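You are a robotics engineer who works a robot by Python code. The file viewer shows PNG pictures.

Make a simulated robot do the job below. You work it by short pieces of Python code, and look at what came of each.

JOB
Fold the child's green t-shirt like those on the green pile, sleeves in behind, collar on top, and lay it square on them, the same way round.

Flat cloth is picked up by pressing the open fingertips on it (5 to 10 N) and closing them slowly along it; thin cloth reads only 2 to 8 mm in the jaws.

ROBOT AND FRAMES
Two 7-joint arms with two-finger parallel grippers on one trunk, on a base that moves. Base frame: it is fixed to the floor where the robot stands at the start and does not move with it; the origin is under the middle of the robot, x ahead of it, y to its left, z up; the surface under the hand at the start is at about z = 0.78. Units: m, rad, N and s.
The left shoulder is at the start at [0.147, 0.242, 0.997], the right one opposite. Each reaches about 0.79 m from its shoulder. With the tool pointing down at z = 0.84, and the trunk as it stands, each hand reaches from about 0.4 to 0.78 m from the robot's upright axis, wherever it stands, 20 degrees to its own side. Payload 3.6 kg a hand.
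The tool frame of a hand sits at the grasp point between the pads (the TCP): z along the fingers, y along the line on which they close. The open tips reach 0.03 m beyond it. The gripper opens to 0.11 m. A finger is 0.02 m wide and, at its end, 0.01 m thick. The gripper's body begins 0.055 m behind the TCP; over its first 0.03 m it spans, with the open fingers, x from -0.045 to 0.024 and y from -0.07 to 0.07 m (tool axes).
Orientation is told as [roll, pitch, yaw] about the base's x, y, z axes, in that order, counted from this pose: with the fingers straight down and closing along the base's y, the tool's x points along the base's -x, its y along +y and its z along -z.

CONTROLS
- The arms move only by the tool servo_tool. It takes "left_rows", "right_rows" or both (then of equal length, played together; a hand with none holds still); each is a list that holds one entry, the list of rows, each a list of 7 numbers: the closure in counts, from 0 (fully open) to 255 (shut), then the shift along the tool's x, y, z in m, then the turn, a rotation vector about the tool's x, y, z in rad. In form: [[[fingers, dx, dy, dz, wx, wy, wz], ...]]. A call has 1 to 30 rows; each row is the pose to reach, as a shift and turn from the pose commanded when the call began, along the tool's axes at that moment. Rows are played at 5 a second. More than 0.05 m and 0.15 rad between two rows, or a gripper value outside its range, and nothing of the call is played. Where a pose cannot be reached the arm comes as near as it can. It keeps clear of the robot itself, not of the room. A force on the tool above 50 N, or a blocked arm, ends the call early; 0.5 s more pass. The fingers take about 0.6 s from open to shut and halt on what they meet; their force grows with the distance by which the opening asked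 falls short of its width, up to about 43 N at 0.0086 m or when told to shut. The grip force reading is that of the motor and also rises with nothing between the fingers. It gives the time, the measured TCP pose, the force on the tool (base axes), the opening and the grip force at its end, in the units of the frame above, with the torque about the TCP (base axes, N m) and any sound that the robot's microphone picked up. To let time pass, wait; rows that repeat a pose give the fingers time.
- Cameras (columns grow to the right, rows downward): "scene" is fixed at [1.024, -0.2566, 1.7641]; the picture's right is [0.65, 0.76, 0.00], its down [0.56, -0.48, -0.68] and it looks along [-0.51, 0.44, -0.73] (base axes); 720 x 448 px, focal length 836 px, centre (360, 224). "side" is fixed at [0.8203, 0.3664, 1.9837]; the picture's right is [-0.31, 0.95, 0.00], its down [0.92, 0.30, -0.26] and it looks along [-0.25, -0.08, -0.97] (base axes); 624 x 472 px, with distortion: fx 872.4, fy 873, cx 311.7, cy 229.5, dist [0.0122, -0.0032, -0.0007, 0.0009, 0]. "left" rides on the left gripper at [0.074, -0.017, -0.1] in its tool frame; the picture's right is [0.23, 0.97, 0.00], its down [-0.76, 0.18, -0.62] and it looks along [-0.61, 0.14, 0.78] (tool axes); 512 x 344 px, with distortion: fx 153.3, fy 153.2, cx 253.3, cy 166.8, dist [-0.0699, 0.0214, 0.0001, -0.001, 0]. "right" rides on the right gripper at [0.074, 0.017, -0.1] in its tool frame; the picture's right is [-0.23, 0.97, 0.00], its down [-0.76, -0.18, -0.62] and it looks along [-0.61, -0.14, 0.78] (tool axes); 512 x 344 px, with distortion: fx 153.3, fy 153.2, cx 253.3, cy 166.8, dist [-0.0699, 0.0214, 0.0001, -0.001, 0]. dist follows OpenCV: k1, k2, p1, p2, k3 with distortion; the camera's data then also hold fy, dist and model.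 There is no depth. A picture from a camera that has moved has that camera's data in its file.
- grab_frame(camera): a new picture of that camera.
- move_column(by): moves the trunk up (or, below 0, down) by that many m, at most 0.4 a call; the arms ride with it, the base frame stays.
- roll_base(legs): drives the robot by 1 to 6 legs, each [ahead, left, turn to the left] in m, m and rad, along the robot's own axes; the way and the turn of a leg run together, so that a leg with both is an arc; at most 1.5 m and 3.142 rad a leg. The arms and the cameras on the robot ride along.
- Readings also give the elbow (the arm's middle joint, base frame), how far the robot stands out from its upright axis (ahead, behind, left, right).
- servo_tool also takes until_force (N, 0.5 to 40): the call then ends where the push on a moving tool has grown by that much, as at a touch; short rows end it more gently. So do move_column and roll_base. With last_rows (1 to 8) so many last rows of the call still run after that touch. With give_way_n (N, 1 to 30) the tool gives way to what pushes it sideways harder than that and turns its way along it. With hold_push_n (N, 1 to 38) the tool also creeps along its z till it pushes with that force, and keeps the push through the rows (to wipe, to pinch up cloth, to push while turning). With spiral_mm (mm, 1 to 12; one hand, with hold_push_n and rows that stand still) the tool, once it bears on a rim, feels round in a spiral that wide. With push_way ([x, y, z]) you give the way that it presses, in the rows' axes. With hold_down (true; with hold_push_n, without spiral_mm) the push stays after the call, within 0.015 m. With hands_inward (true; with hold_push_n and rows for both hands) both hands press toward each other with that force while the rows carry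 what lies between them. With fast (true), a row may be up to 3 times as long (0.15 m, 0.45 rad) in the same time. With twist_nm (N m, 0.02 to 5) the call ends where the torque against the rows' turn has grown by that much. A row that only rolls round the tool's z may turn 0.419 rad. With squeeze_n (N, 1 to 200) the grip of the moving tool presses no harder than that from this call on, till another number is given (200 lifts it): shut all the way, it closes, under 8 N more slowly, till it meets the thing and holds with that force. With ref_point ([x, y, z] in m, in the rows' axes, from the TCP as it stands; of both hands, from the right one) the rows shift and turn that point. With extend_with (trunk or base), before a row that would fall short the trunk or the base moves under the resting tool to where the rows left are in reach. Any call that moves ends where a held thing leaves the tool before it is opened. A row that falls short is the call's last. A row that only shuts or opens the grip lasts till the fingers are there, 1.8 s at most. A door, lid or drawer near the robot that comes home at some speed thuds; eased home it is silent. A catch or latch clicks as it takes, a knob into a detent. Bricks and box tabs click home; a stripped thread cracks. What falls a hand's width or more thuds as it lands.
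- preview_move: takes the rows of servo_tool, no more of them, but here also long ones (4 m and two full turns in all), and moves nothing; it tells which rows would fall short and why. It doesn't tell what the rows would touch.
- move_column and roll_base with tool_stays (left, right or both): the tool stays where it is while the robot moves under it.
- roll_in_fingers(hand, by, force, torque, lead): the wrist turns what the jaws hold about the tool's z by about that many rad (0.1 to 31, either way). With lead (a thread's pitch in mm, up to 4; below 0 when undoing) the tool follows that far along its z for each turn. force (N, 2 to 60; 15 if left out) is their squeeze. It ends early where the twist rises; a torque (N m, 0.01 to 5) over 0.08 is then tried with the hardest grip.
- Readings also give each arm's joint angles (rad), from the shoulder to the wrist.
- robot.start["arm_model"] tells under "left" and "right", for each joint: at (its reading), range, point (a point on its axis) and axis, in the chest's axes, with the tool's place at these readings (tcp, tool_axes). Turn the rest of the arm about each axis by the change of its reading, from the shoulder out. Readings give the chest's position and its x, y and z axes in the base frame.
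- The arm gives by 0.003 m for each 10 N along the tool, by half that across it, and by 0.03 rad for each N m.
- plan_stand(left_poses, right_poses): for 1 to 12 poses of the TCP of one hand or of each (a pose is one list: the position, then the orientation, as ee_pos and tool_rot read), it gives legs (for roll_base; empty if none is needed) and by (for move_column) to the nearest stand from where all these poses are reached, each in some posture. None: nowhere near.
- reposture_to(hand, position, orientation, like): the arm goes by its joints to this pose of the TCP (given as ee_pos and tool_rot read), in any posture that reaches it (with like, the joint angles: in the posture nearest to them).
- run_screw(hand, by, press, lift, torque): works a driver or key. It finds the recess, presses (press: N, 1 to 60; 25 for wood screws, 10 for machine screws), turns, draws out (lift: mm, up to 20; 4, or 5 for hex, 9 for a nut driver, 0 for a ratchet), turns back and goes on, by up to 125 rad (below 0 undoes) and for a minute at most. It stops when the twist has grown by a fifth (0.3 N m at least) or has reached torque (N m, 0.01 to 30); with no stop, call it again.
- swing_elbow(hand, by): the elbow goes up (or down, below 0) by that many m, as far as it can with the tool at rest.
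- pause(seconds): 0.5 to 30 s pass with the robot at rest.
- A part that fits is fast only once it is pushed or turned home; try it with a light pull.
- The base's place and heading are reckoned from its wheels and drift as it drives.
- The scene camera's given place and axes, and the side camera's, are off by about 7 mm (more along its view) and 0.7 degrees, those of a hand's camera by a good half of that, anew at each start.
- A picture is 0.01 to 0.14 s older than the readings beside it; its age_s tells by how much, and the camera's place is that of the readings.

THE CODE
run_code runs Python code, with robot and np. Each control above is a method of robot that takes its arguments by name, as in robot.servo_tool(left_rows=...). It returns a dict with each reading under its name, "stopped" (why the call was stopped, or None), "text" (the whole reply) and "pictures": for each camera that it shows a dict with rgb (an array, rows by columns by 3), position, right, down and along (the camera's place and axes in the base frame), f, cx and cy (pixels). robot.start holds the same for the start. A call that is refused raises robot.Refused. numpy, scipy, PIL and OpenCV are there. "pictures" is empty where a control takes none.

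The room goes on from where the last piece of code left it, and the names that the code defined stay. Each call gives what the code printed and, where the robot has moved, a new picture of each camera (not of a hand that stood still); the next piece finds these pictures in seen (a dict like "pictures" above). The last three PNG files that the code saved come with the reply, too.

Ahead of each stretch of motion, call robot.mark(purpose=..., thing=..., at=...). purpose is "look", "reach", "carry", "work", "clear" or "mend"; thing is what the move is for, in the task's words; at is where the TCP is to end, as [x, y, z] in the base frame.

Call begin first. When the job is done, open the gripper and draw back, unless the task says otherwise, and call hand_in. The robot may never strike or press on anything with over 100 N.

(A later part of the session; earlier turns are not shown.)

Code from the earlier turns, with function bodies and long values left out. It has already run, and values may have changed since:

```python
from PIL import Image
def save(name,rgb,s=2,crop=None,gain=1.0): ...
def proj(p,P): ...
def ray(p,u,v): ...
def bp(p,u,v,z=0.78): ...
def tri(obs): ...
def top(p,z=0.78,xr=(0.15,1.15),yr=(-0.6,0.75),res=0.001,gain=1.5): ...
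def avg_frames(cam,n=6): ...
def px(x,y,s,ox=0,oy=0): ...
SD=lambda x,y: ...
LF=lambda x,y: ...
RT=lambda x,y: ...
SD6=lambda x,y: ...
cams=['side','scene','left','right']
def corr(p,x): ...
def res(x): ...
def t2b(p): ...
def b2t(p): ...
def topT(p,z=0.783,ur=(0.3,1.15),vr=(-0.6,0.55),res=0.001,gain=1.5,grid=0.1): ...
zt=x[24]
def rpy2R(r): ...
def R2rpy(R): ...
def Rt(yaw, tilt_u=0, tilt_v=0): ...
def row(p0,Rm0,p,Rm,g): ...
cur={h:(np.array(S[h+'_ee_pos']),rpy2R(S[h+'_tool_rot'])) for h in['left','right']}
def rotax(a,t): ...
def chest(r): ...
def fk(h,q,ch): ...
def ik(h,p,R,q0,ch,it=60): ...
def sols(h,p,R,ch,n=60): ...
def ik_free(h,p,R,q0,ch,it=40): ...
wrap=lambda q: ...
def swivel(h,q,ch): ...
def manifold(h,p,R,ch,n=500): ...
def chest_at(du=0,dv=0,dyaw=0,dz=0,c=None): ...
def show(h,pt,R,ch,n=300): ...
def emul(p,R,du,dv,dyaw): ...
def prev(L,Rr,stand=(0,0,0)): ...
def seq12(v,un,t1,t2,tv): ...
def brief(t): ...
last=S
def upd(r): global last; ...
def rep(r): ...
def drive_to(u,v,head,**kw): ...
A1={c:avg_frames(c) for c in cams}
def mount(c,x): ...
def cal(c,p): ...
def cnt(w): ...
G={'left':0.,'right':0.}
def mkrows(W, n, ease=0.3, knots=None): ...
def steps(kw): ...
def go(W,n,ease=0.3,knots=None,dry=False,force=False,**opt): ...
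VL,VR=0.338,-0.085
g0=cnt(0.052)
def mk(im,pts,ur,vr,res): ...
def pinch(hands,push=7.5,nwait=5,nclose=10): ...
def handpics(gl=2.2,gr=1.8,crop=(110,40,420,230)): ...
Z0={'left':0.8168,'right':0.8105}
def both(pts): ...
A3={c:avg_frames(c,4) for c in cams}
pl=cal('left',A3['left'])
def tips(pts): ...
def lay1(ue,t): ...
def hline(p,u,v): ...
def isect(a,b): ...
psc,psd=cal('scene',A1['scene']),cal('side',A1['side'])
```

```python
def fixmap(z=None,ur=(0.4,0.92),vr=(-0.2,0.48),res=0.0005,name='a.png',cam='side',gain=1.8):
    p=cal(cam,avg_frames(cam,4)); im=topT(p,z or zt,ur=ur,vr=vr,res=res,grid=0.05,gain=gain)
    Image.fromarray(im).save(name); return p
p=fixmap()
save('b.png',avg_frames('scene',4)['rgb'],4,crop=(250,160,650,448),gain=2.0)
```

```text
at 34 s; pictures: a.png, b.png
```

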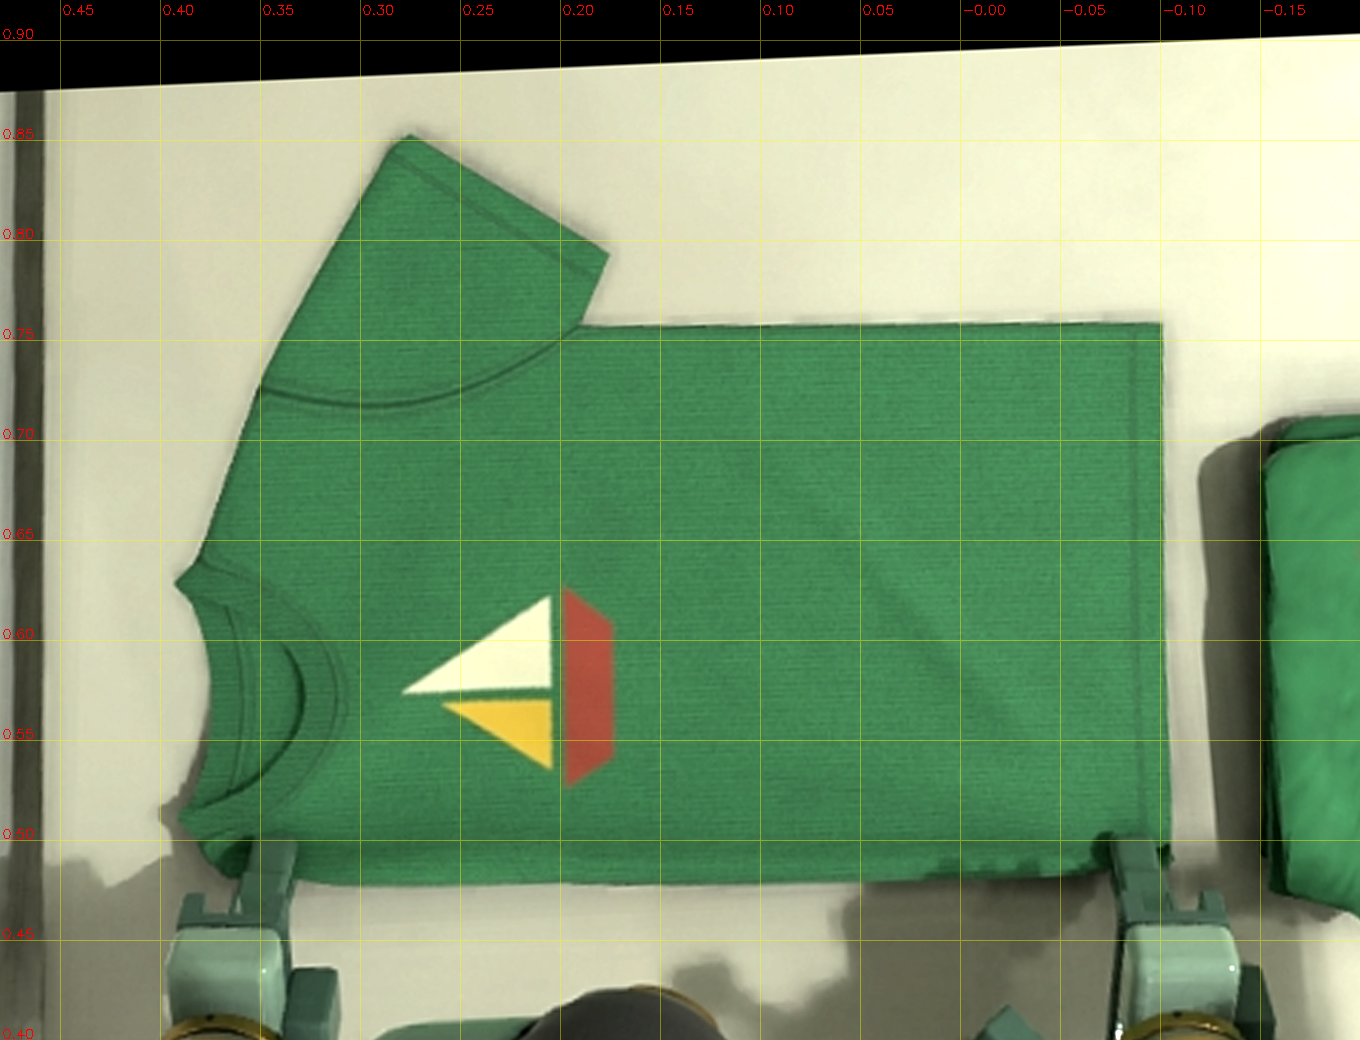

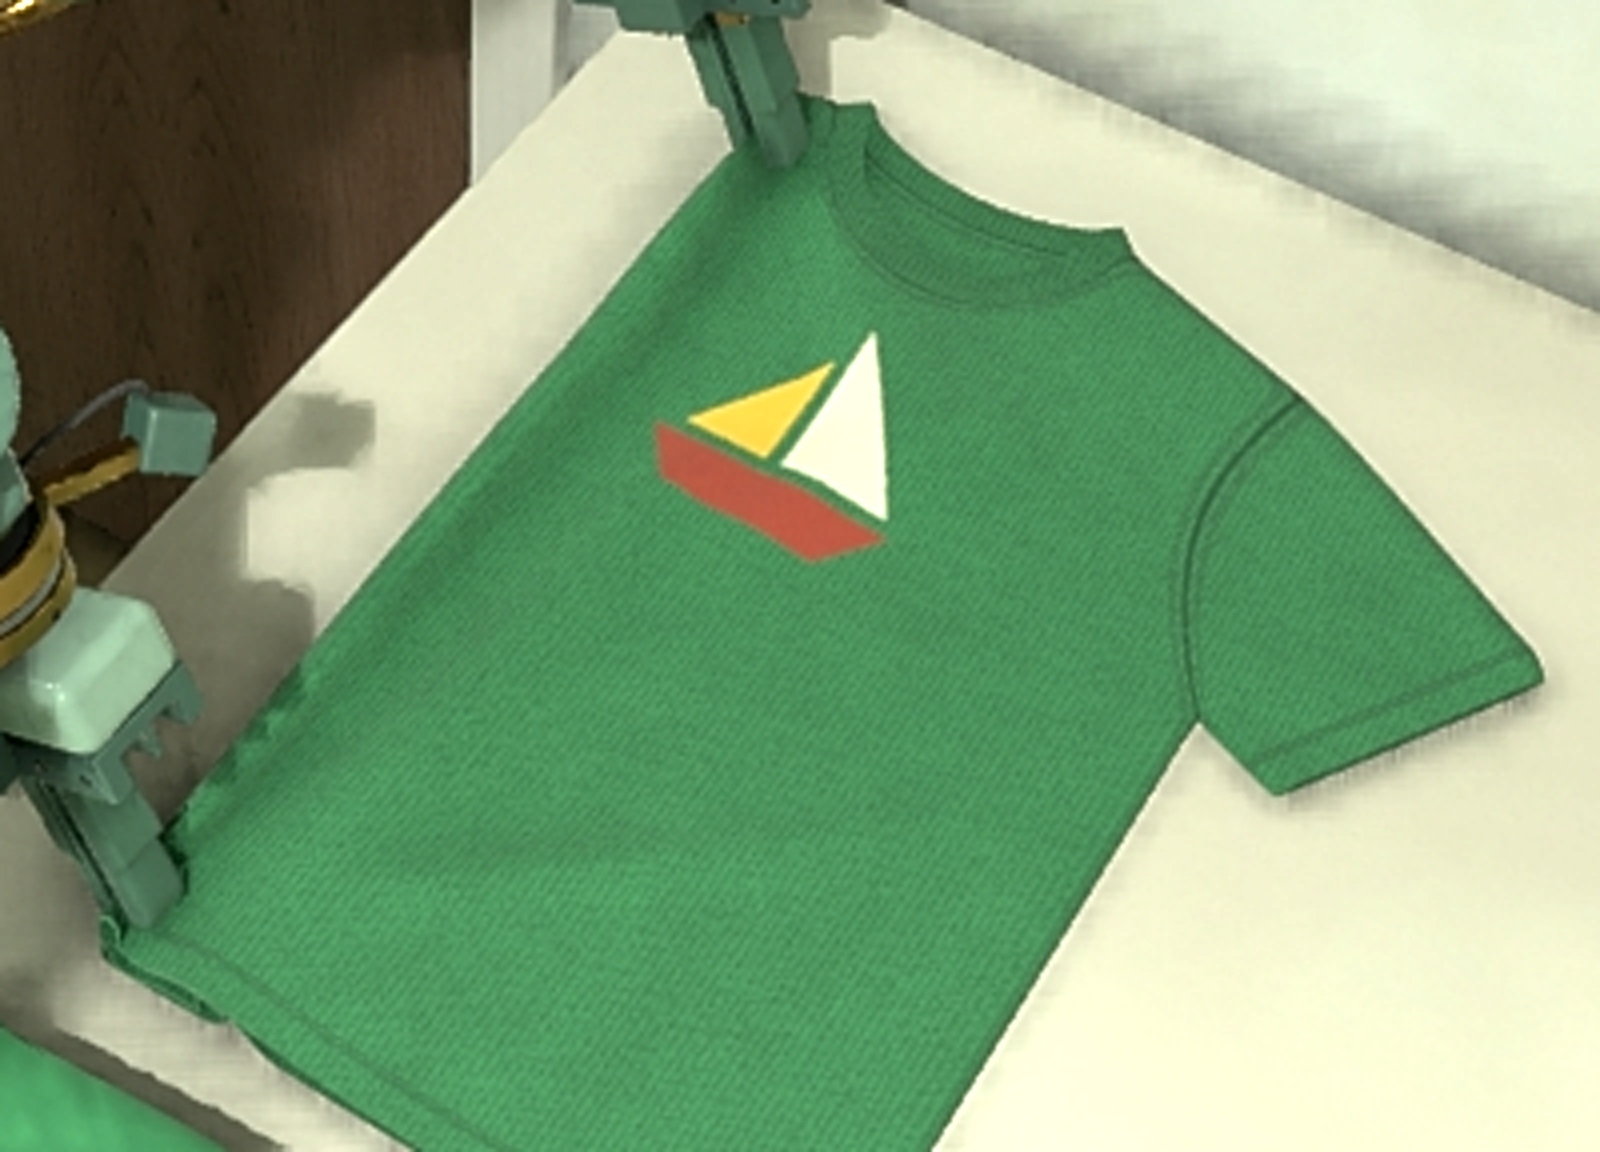

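```python
robot.mark(purpose='clear',thing="child's green t-shirt, near fold",at=list(map(float,t2b([0.48,VL,0.86]))))
g1=cnt(0.028)
r=go(tips([(0.496,0.015,24,0.002,g1)]),3,ease=0.01)
print(r['text'].split('\n')[-1])
robot.mark(purpose='reach',thing="child's green t-shirt, far fold line",at=list(map(float,t2b([0.674,0.343,0.816]))))
VV={'left':0.343,'right':-0.081}
r=go(tips([(0.484,0.042,21,0.004,cnt(0.036)),(0.52,0.072,12,0.003,g0),(0.62,0.065,2,0,g0),(0.674,0.035,0,0,g0)]),17,ease=0.25)
p=fixmap(name='c.png'); handpics(crop=(60,20,460,260))
```

```text
[('left_rows', 0.001, 0.002), ('right_rows', 0.001, 0.001)] every row is in reach
t 34.7 stopped None
left uvz [0.4832 0.3404 0.8289] z [ 0.41  0.   -0.91] x [-0.  1. -0.] F [ 0.2  0.  -0.3] w 0.0282 g 0.0 q [2.613, 0.124, 1.813, 2.461, 1.279, 1.375, -1.271] elb [0.526 0.15  1.185]
right uvz [ 0.4838 -0.0868  0.8221] z [ 0.41  0.   -0.91] x [-0.  1.  0.] F [-0.1  0.   0.2] w 0.028 g 0.1 q [2.269, -0.106, -1.758, 2.154, -2.3, 1.712, 0.058] elb [ 0.505 -0.341  1.094]
chest axes: [[0.9265, 0.1244, -0.3551], [-0.1331, 0.9911, -0.0001], [0.3519, 0.0474, 0.9348]]
[('left_rows', 0.021, 0.055), ('right_rows', 0.021, 0.055)] every row is in reach
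t 38.6 stopped None
left uvz [0.6749 0.3437 0.851 ] z [-0. -0. -1.] x [-0.  1. -0.] F [-0.2 -0.  -0.1] w 0.0512 g 0.1 q [2.229, -0.093, 1.773, 1.606, 0.771, 1.672, -0.246] elb [0.575 0.075 1.084]
right uvz [ 0.6736 -0.0816  0.8452] z [ 0.  0. -1.] x [-0.  1.  0.] F [ 0.1 -0.1  0.2] w 0.0512 g 0.1 q [2.154, -0.169, -1.777, 1.094, -1.808, 1.759, -1.035] elb [ 0.513 -0.322  1.059]
at 39 s; pictures: scene, right, left, side, c.png, a.png, b.png
```

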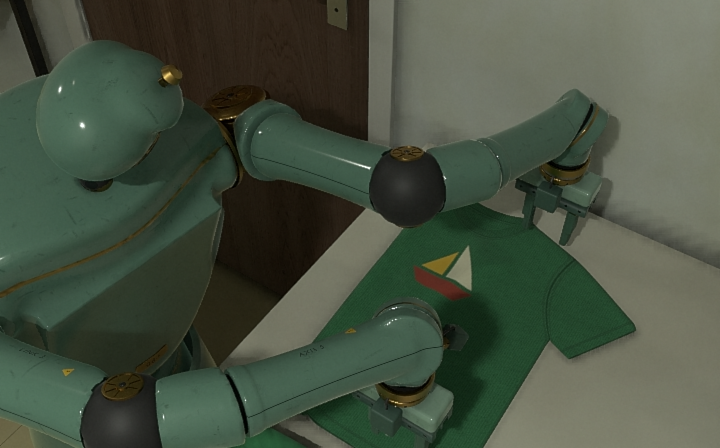

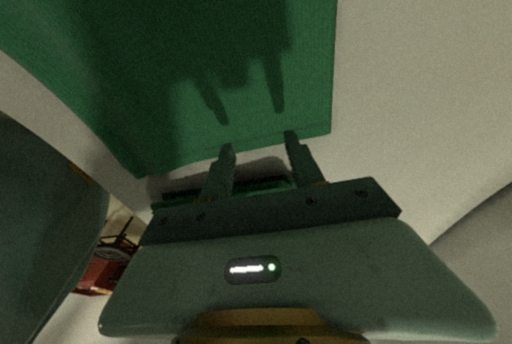

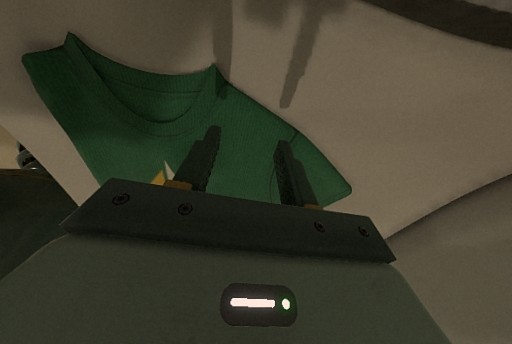

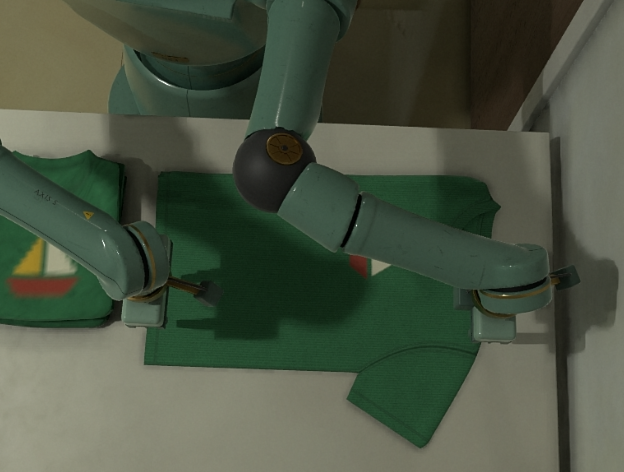

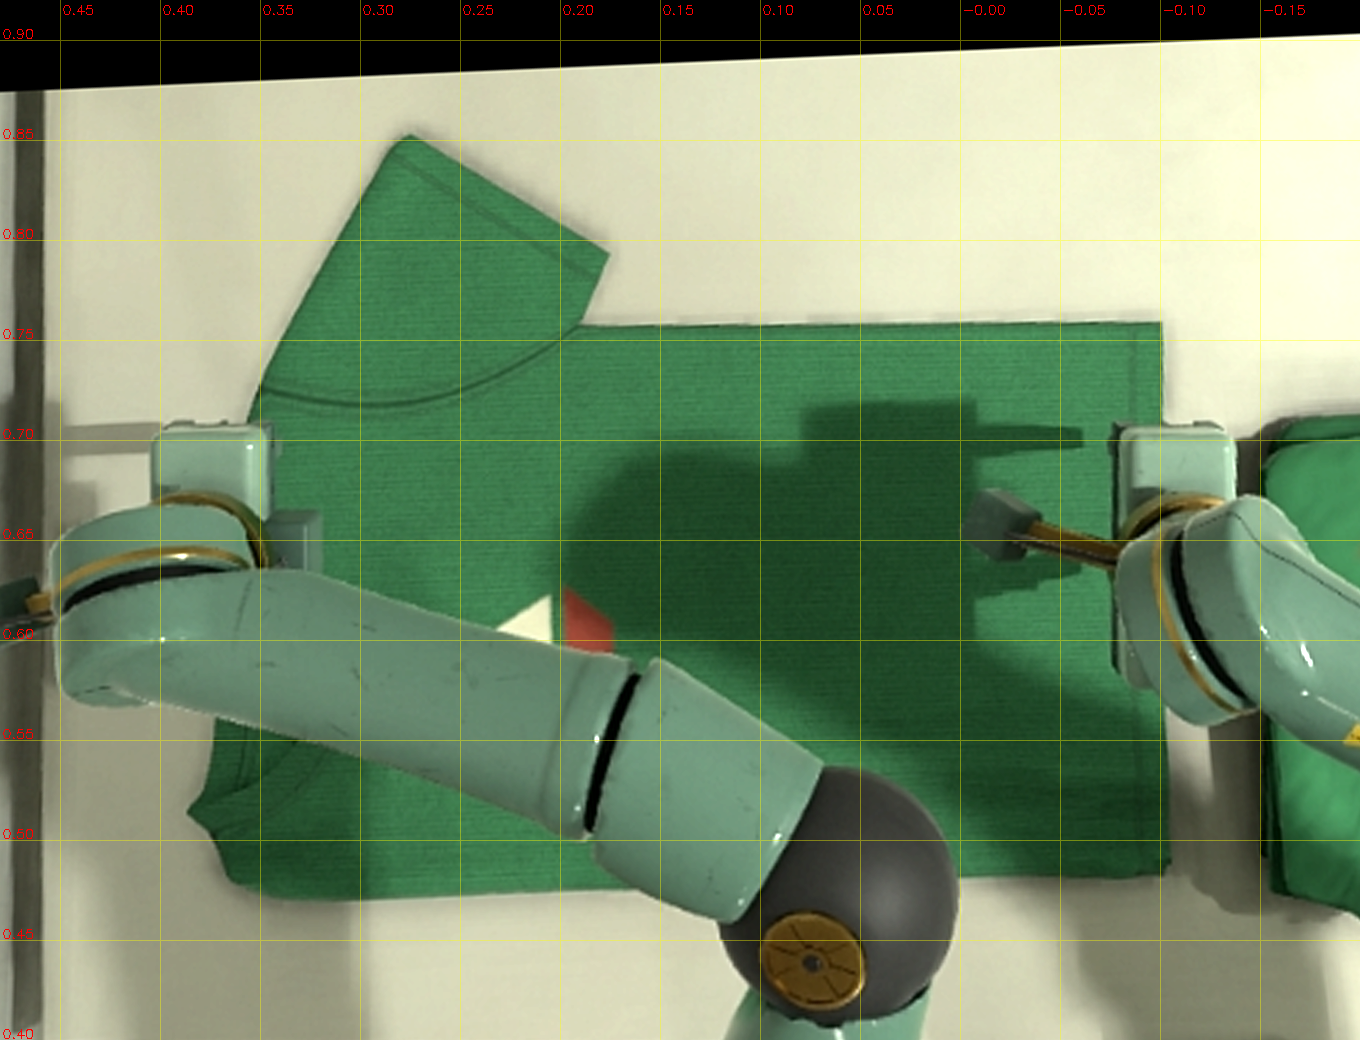

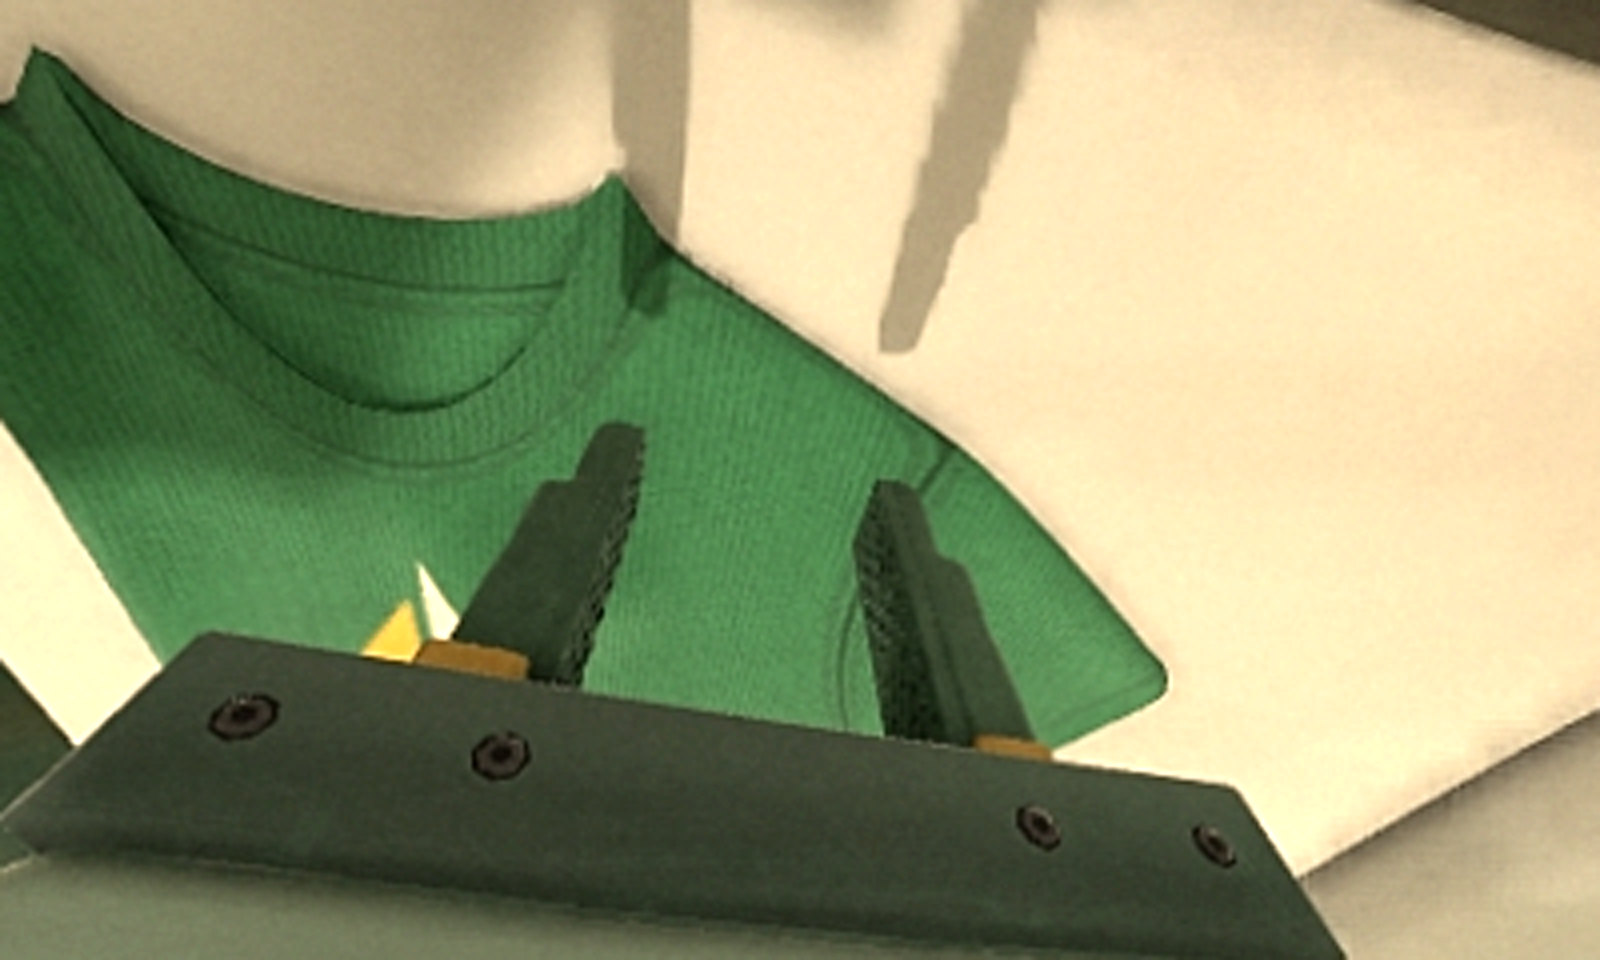

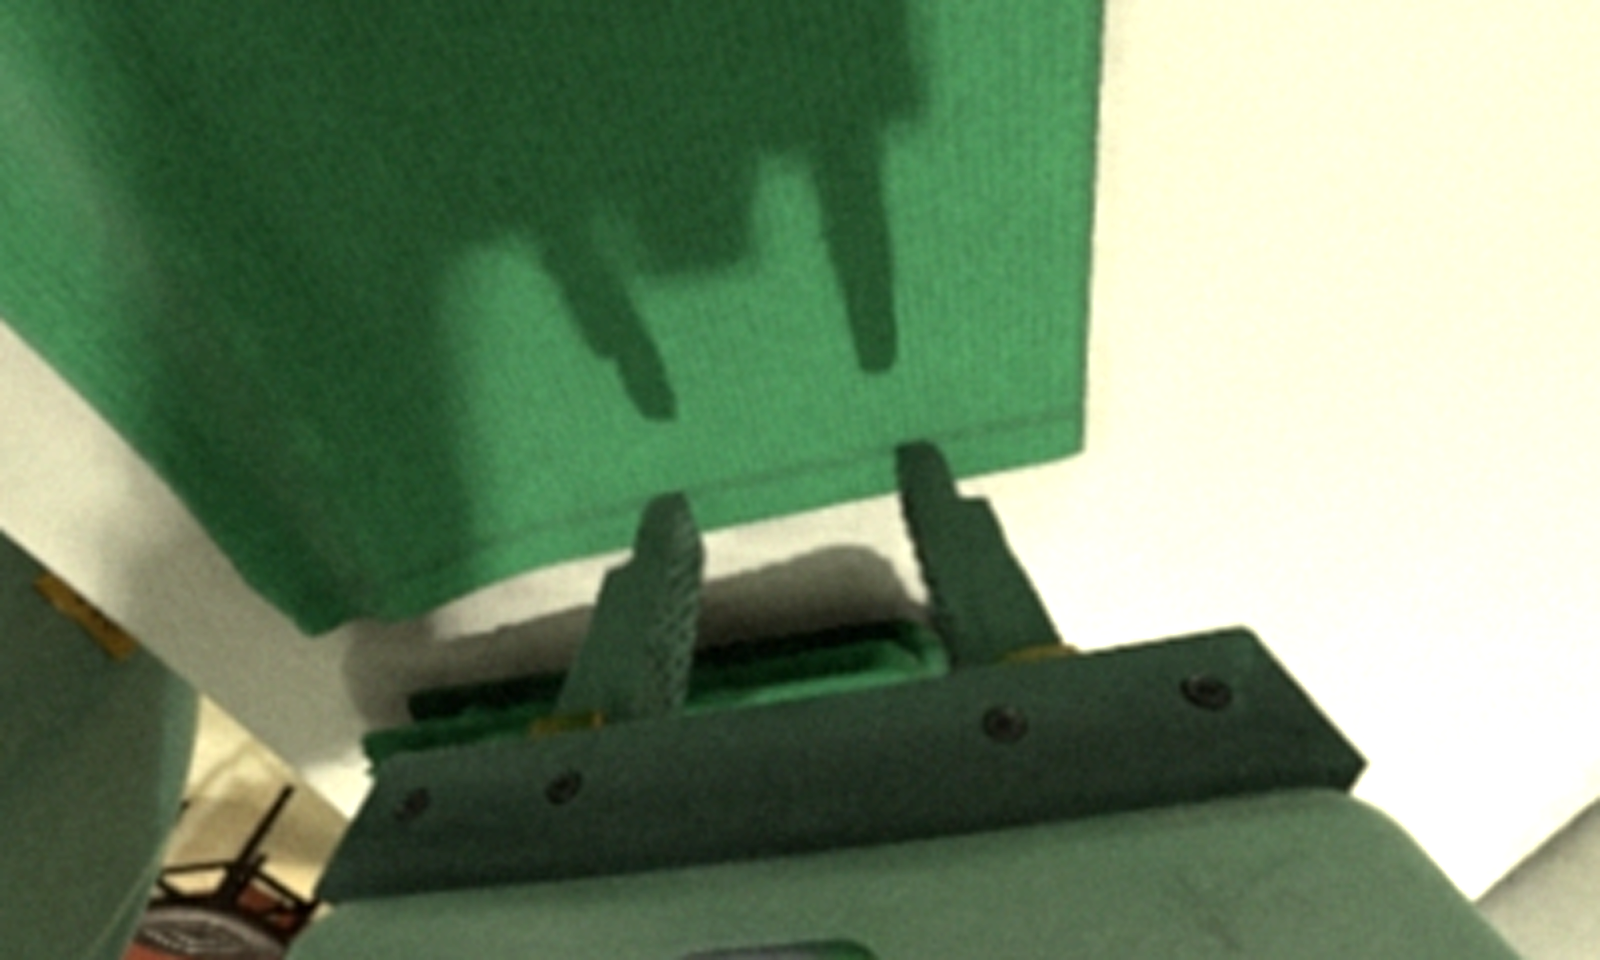

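```python
A2={c:avg_frames(c) for c in ['left','right']}
ur=(0.44,0.88)
a=mk(topT(cal('left',A2['left']),zt,ur=ur,vr=(0.15,0.5),res=0.0005,grid=0.05,gain=2),[b2t(cur['left'][0])[:2]],ur,(0.15,0.5),0.0005)
b=mk(topT(cal('right',A2['right']),zt-0.006,ur=ur,vr=(-0.2,0.1),res=0.0005,grid=0.05),[b2t(cur['right'][0])[:2]],ur,(-0.2,0.1),0.0005)
Image.fromarray(np.hstack([a,b])).save('b.png')
```

```text
at 39 s; pictures: b.png
```

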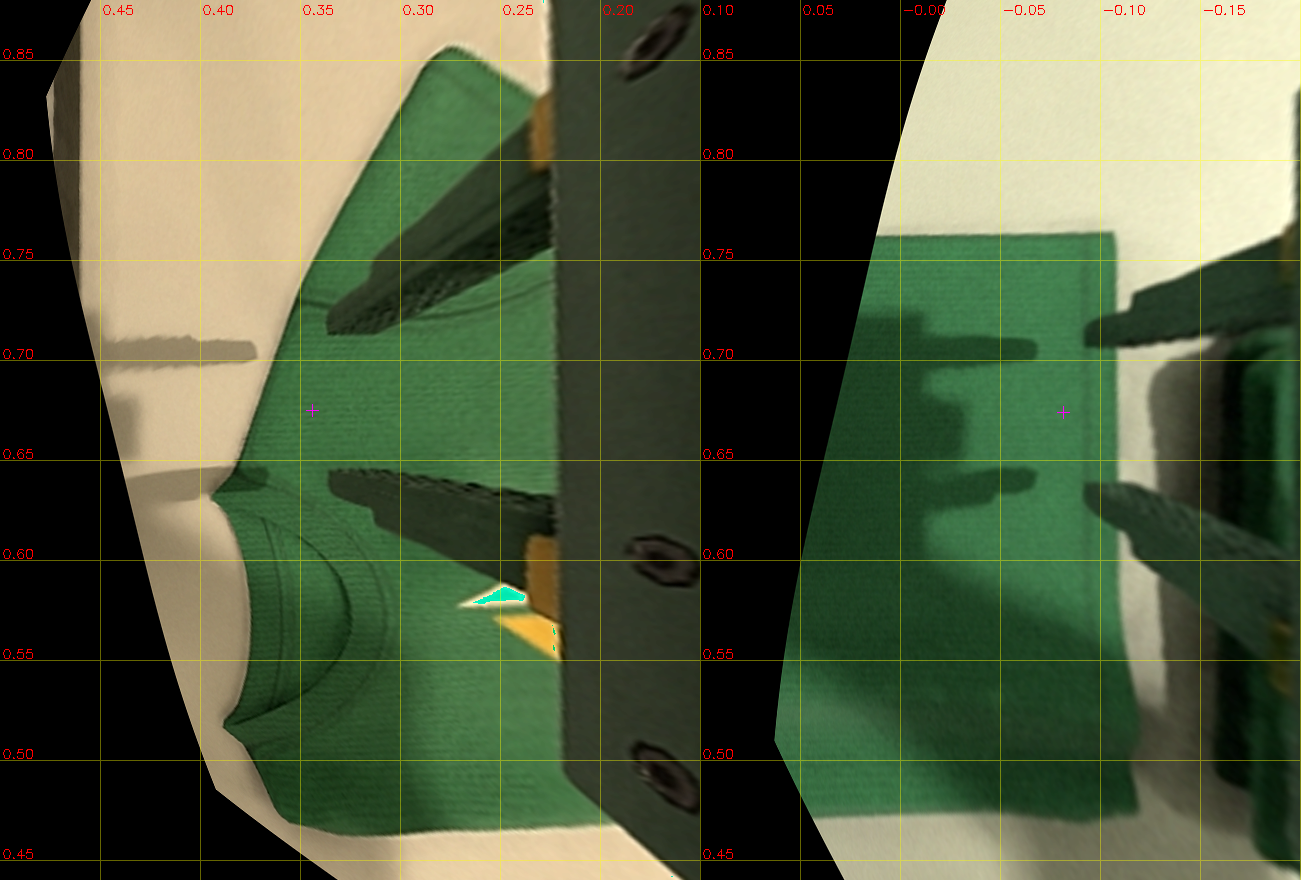

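```python
r=go({'left':[([0.6745,0.343,Z0['left']+0.003],Rt(-90),g0)],'right':[([0.679,-0.082,Z0['right']+0.003],Rt(-90),g0)]},5,ease=0.3)
robot.mark(purpose='work',thing="child's green t-shirt: fold the far side and sleeve in behind",at=list(map(float,t2b([0.67,0.343,0.826]))))
r=pinch(['left','right'],nwait=4,nclose=8); handpics()
```

```text
[('left_rows', 0.008, 0.001), ('right_rows', 0.008, 0.001)] every row is in reach
t 40.1 stopped None
left uvz [0.6741 0.3433 0.8207] z [ 0. -0. -1.] x [-0.  1. -0.] F [ 0.1 -0.  -0.1] w 0.0512 g 0.0 q [2.182, -0.089, 1.813, 1.62, 0.85, 1.609, -0.237] elb [0.579 0.076 1.069]
right uvz [ 0.679  -0.081   0.8137] z [ 0.  0. -1.] x [-0.  1.  0.] F [-0.1  0.7  0.5] w 0.0512 g 0.0 q [2.091, -0.182, -1.801, 1.066, -1.829, 1.709, -1.025] elb [ 0.516 -0.319  1.039]
t 43.8 stopped None
left uvz [0.6736 0.3432 0.8163] z [-0.  0. -1.] x [-0.  1.  0.] F [-0.6 -0.2  7.8] w 0.0037 g 43.0 q [2.166, -0.091, 1.813, 1.618, 0.864, 1.602, -0.236] elb [0.579 0.075 1.064]
right uvz [ 0.679  -0.0818  0.809 ] z [-0.    0.01 -1.  ] x [-0.    1.    0.01] F [-0.9  0.4  7.5] w 0.0034 g 42.7 q [2.077, -0.18, -1.803, 1.066, -1.829, 1.695, -1.021] elb [ 0.517 -0.32   1.035]
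at 44 s; pictures: scene, right, left, side, a.png, b.png
```

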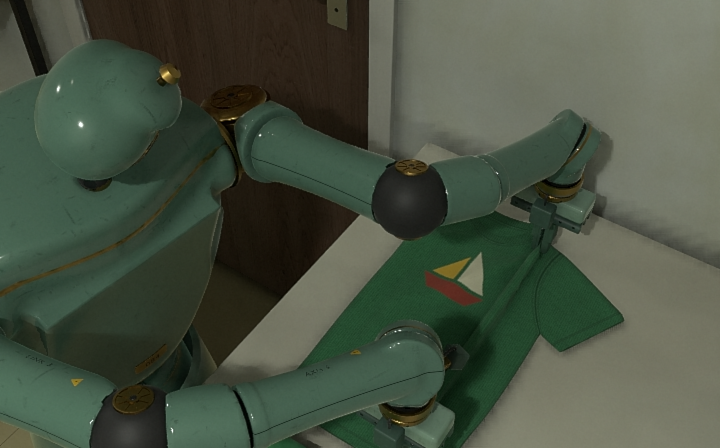

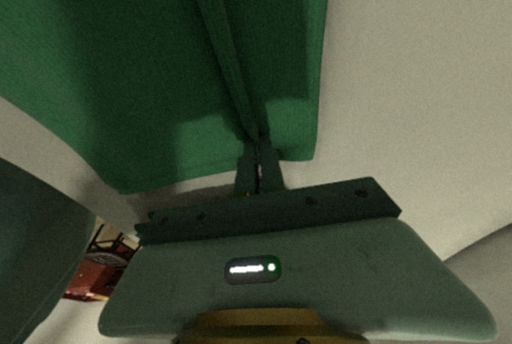

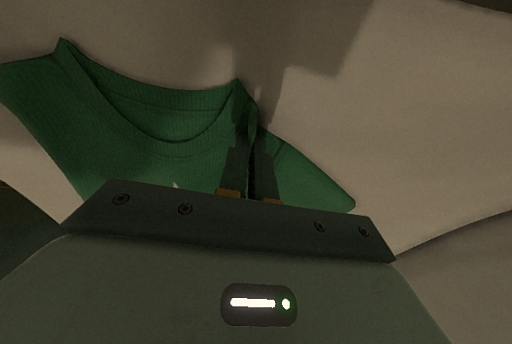

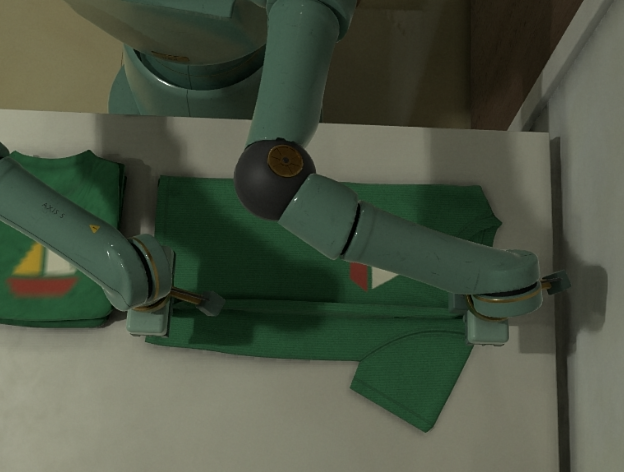

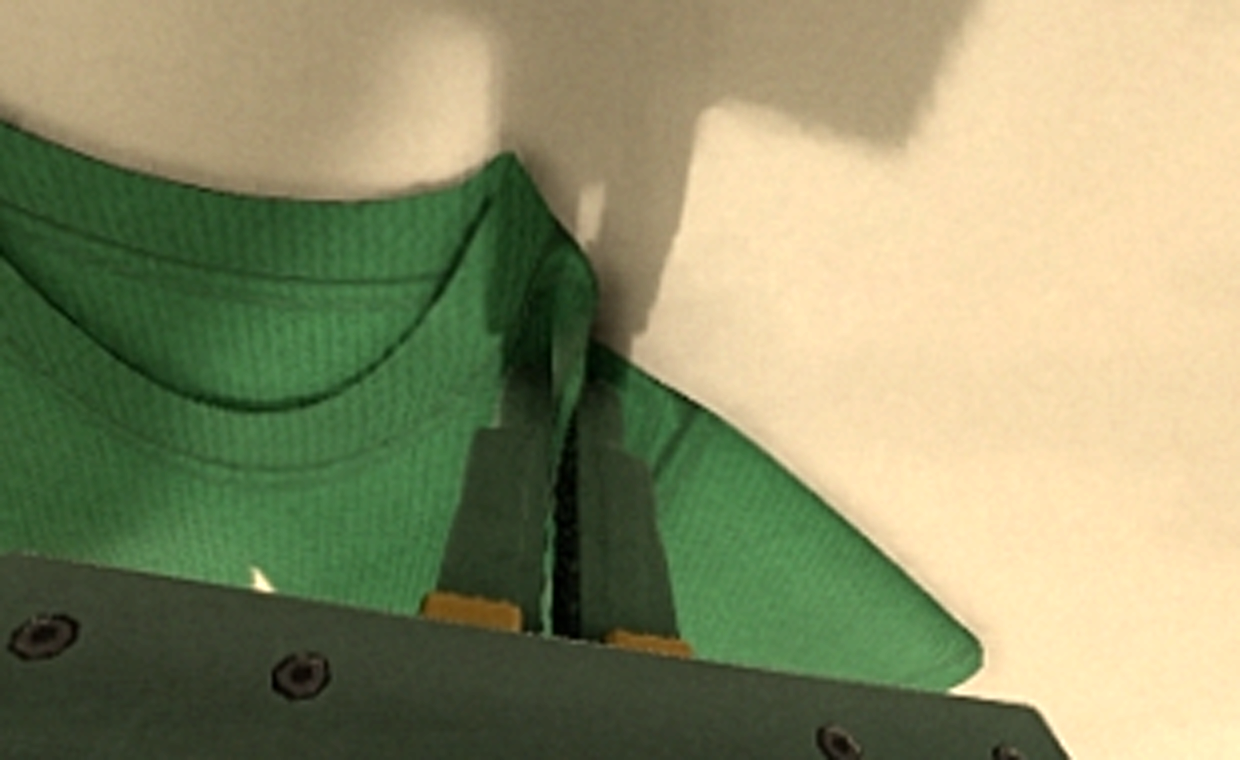

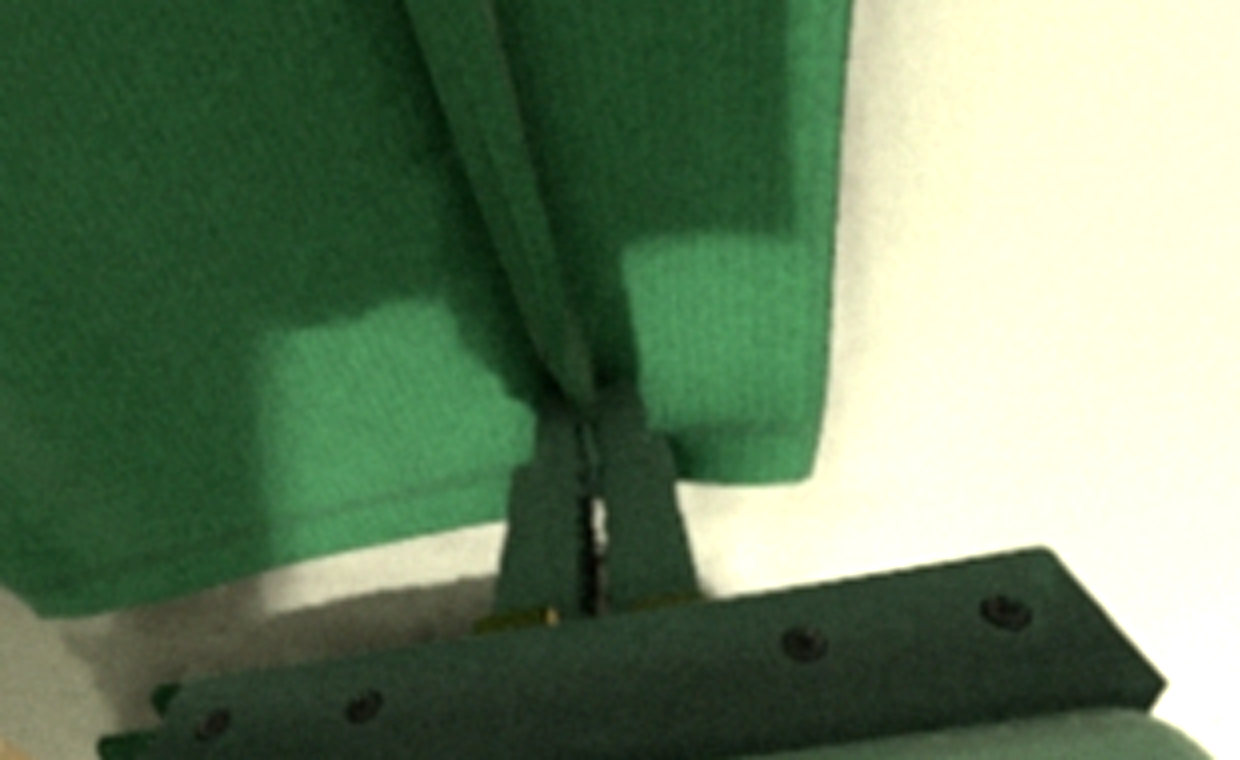

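```python
rep(last); print(G,VV,Z0)
p=fixmap(name='a.png')
save('b.png',avg_frames('scene',4)['rgb'],4,crop=(270,170,660,448),gain=2.0)
```

```text
t 43.8 stopped None
left uvz [0.6736 0.3432 0.8163] z [-0.  0. -1.] x [-0.  1.  0.] F [-0.6 -0.2  7.8] w 0.0037 g 43.0 q [2.166, -0.091, 1.813, 1.618, 0.864, 1.602, -0.236] elb [0.579 0.075 1.064]
right uvz [ 0.679  -0.0818  0.809 ] z [-0.    0.01 -1.  ] x [-0.    1.    0.01] F [-0.9  0.4  7.5] w 0.0034 g 42.7 q [2.077, -0.18, -1.803, 1.066, -1.829, 1.695, -1.021] elb [ 0.517 -0.32   1.035]
{'left': 255.0, 'right': 255.0} {'left': 0.343, 'right': -0.081} {'left': 0.8168, 'right': 0.8105}
at 44 s; pictures: a.png, b.png
```

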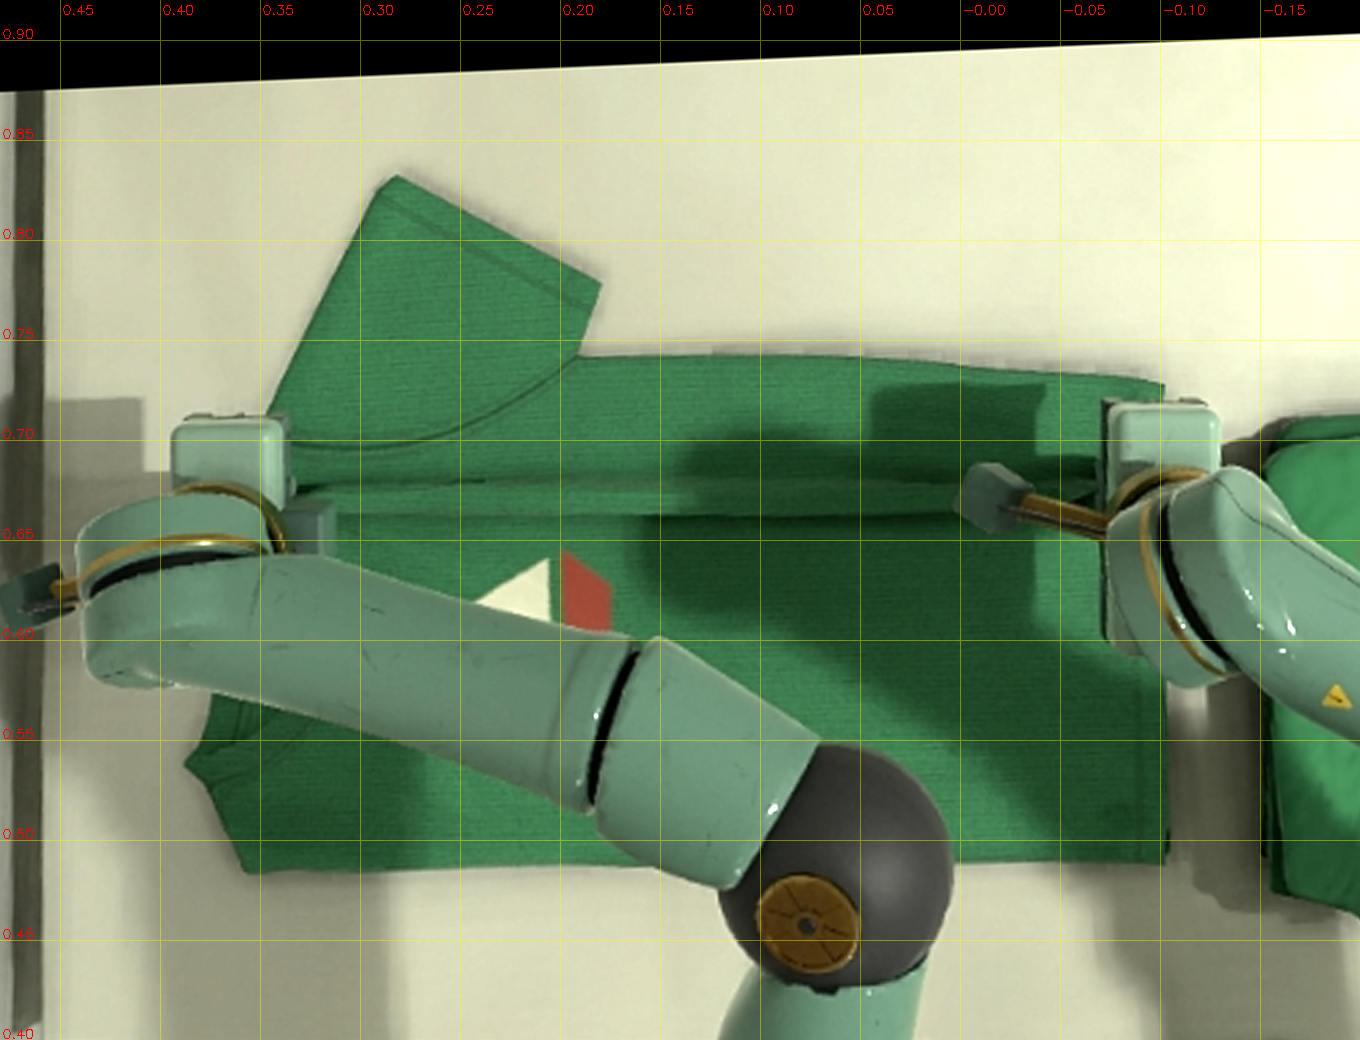

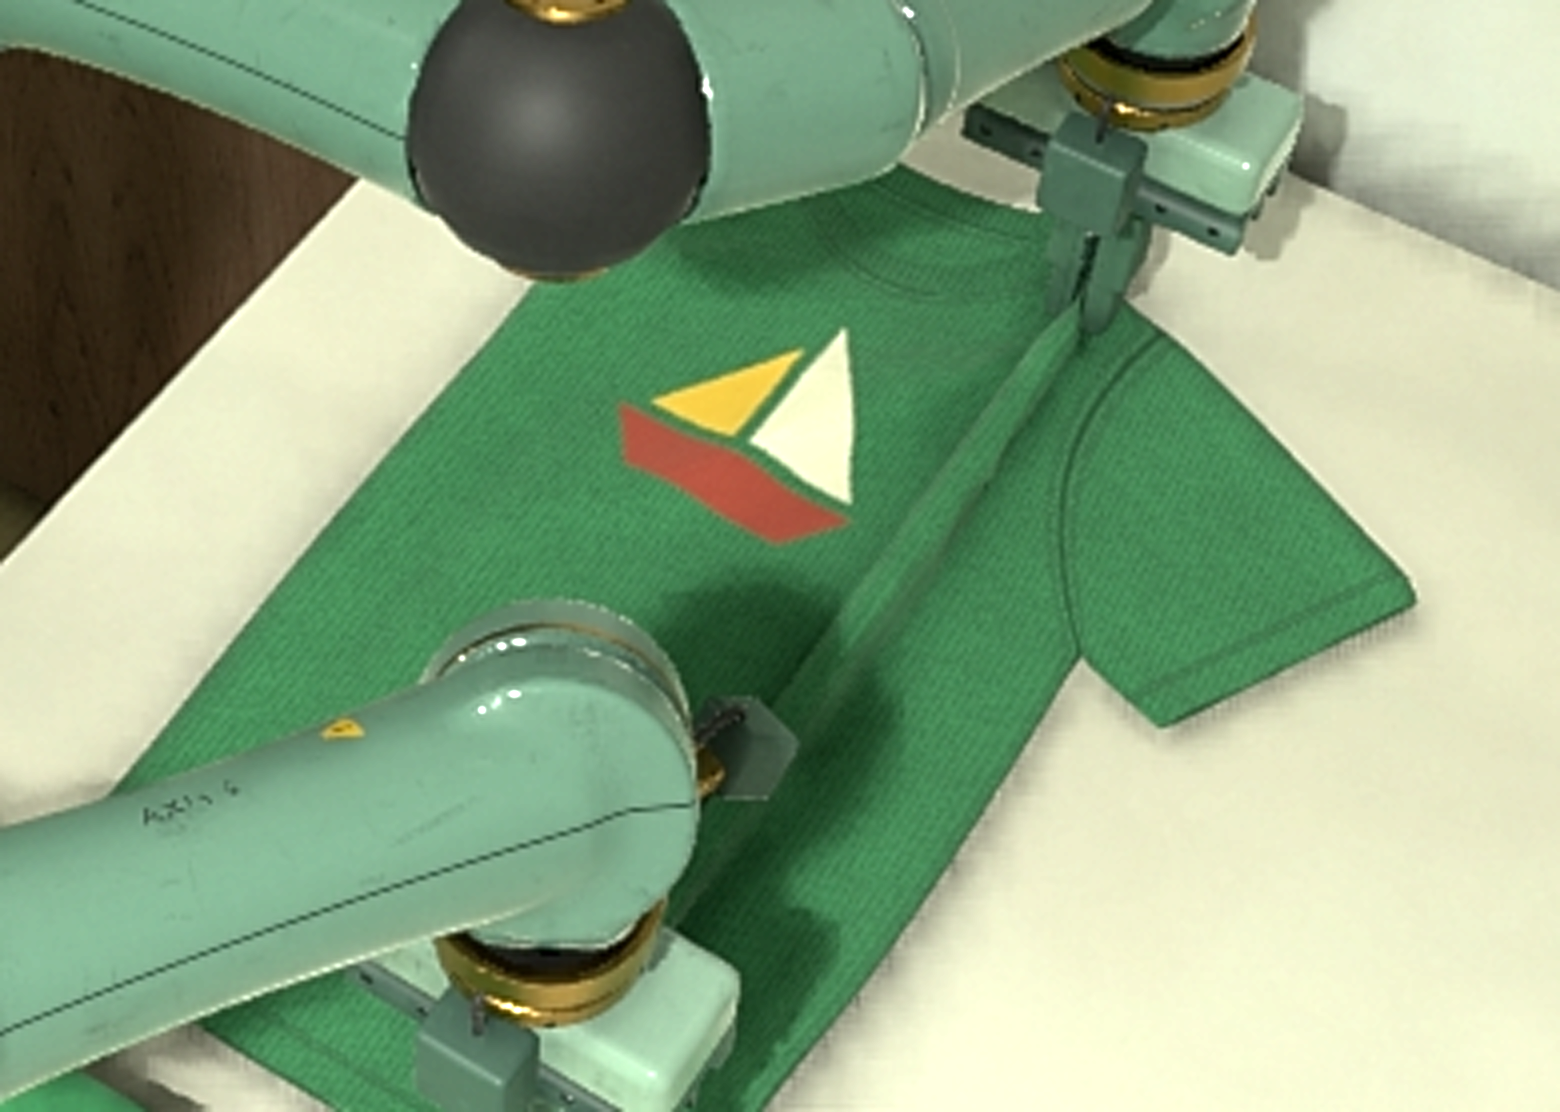

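```python
VV={'left':0.343,'right':-0.082}; DU={'left':0.0,'right':0.005}
def both(pts):
    return {h:[([u+DU[h],VV[h]+(s if h=='left' else -s),Z0[h]+z],Rt(-90,t),g) for u,z,t,s,g in pts] for h in['left','right']}
r=go(tips([(0.655,0.045,0,0.001,255),(0.61,0.115,0,0.002,255),(0.54,0.165,0,0.002,255),(0.48,0.178,0,0.002,255)]),21,ease=0.25)
handpics(crop=(60,0,460,240))
save('c.png',avg_frames('scene',4)['rgb'],3,crop=(200,60,660,448),gain=2.0)
```

```text
[('left_rows', 0.017, 0.001), ('right_rows', 0.017, 0.003)] every row is in reach
t 48.5 stopped None
left uvz [0.4799 0.3456 0.9915] z [ 0. -0. -1.] x [-0.01  1.   -0.  ] F [ 0.  -0.7 -0.2] w 0.0037 g 43.4 q [2.676, -0.182, 1.494, 2.075, 0.316, 1.689, -0.654] elb [0.499 0.059 1.21 ]
right uvz [ 0.4857 -0.0821  0.9851] z [-0.01 -0.   -1.  ] x [ 0.01  1.   -0.  ] F [0.1 0.6 0.1] w 0.0034 g 42.9 q [2.464, 0.005, -1.463, 1.742, -1.648, 1.927, -0.559] elb [ 0.477 -0.371  1.158]
at 49 s; pictures: scene, right, left, side, a.png, b.png, c.png
```

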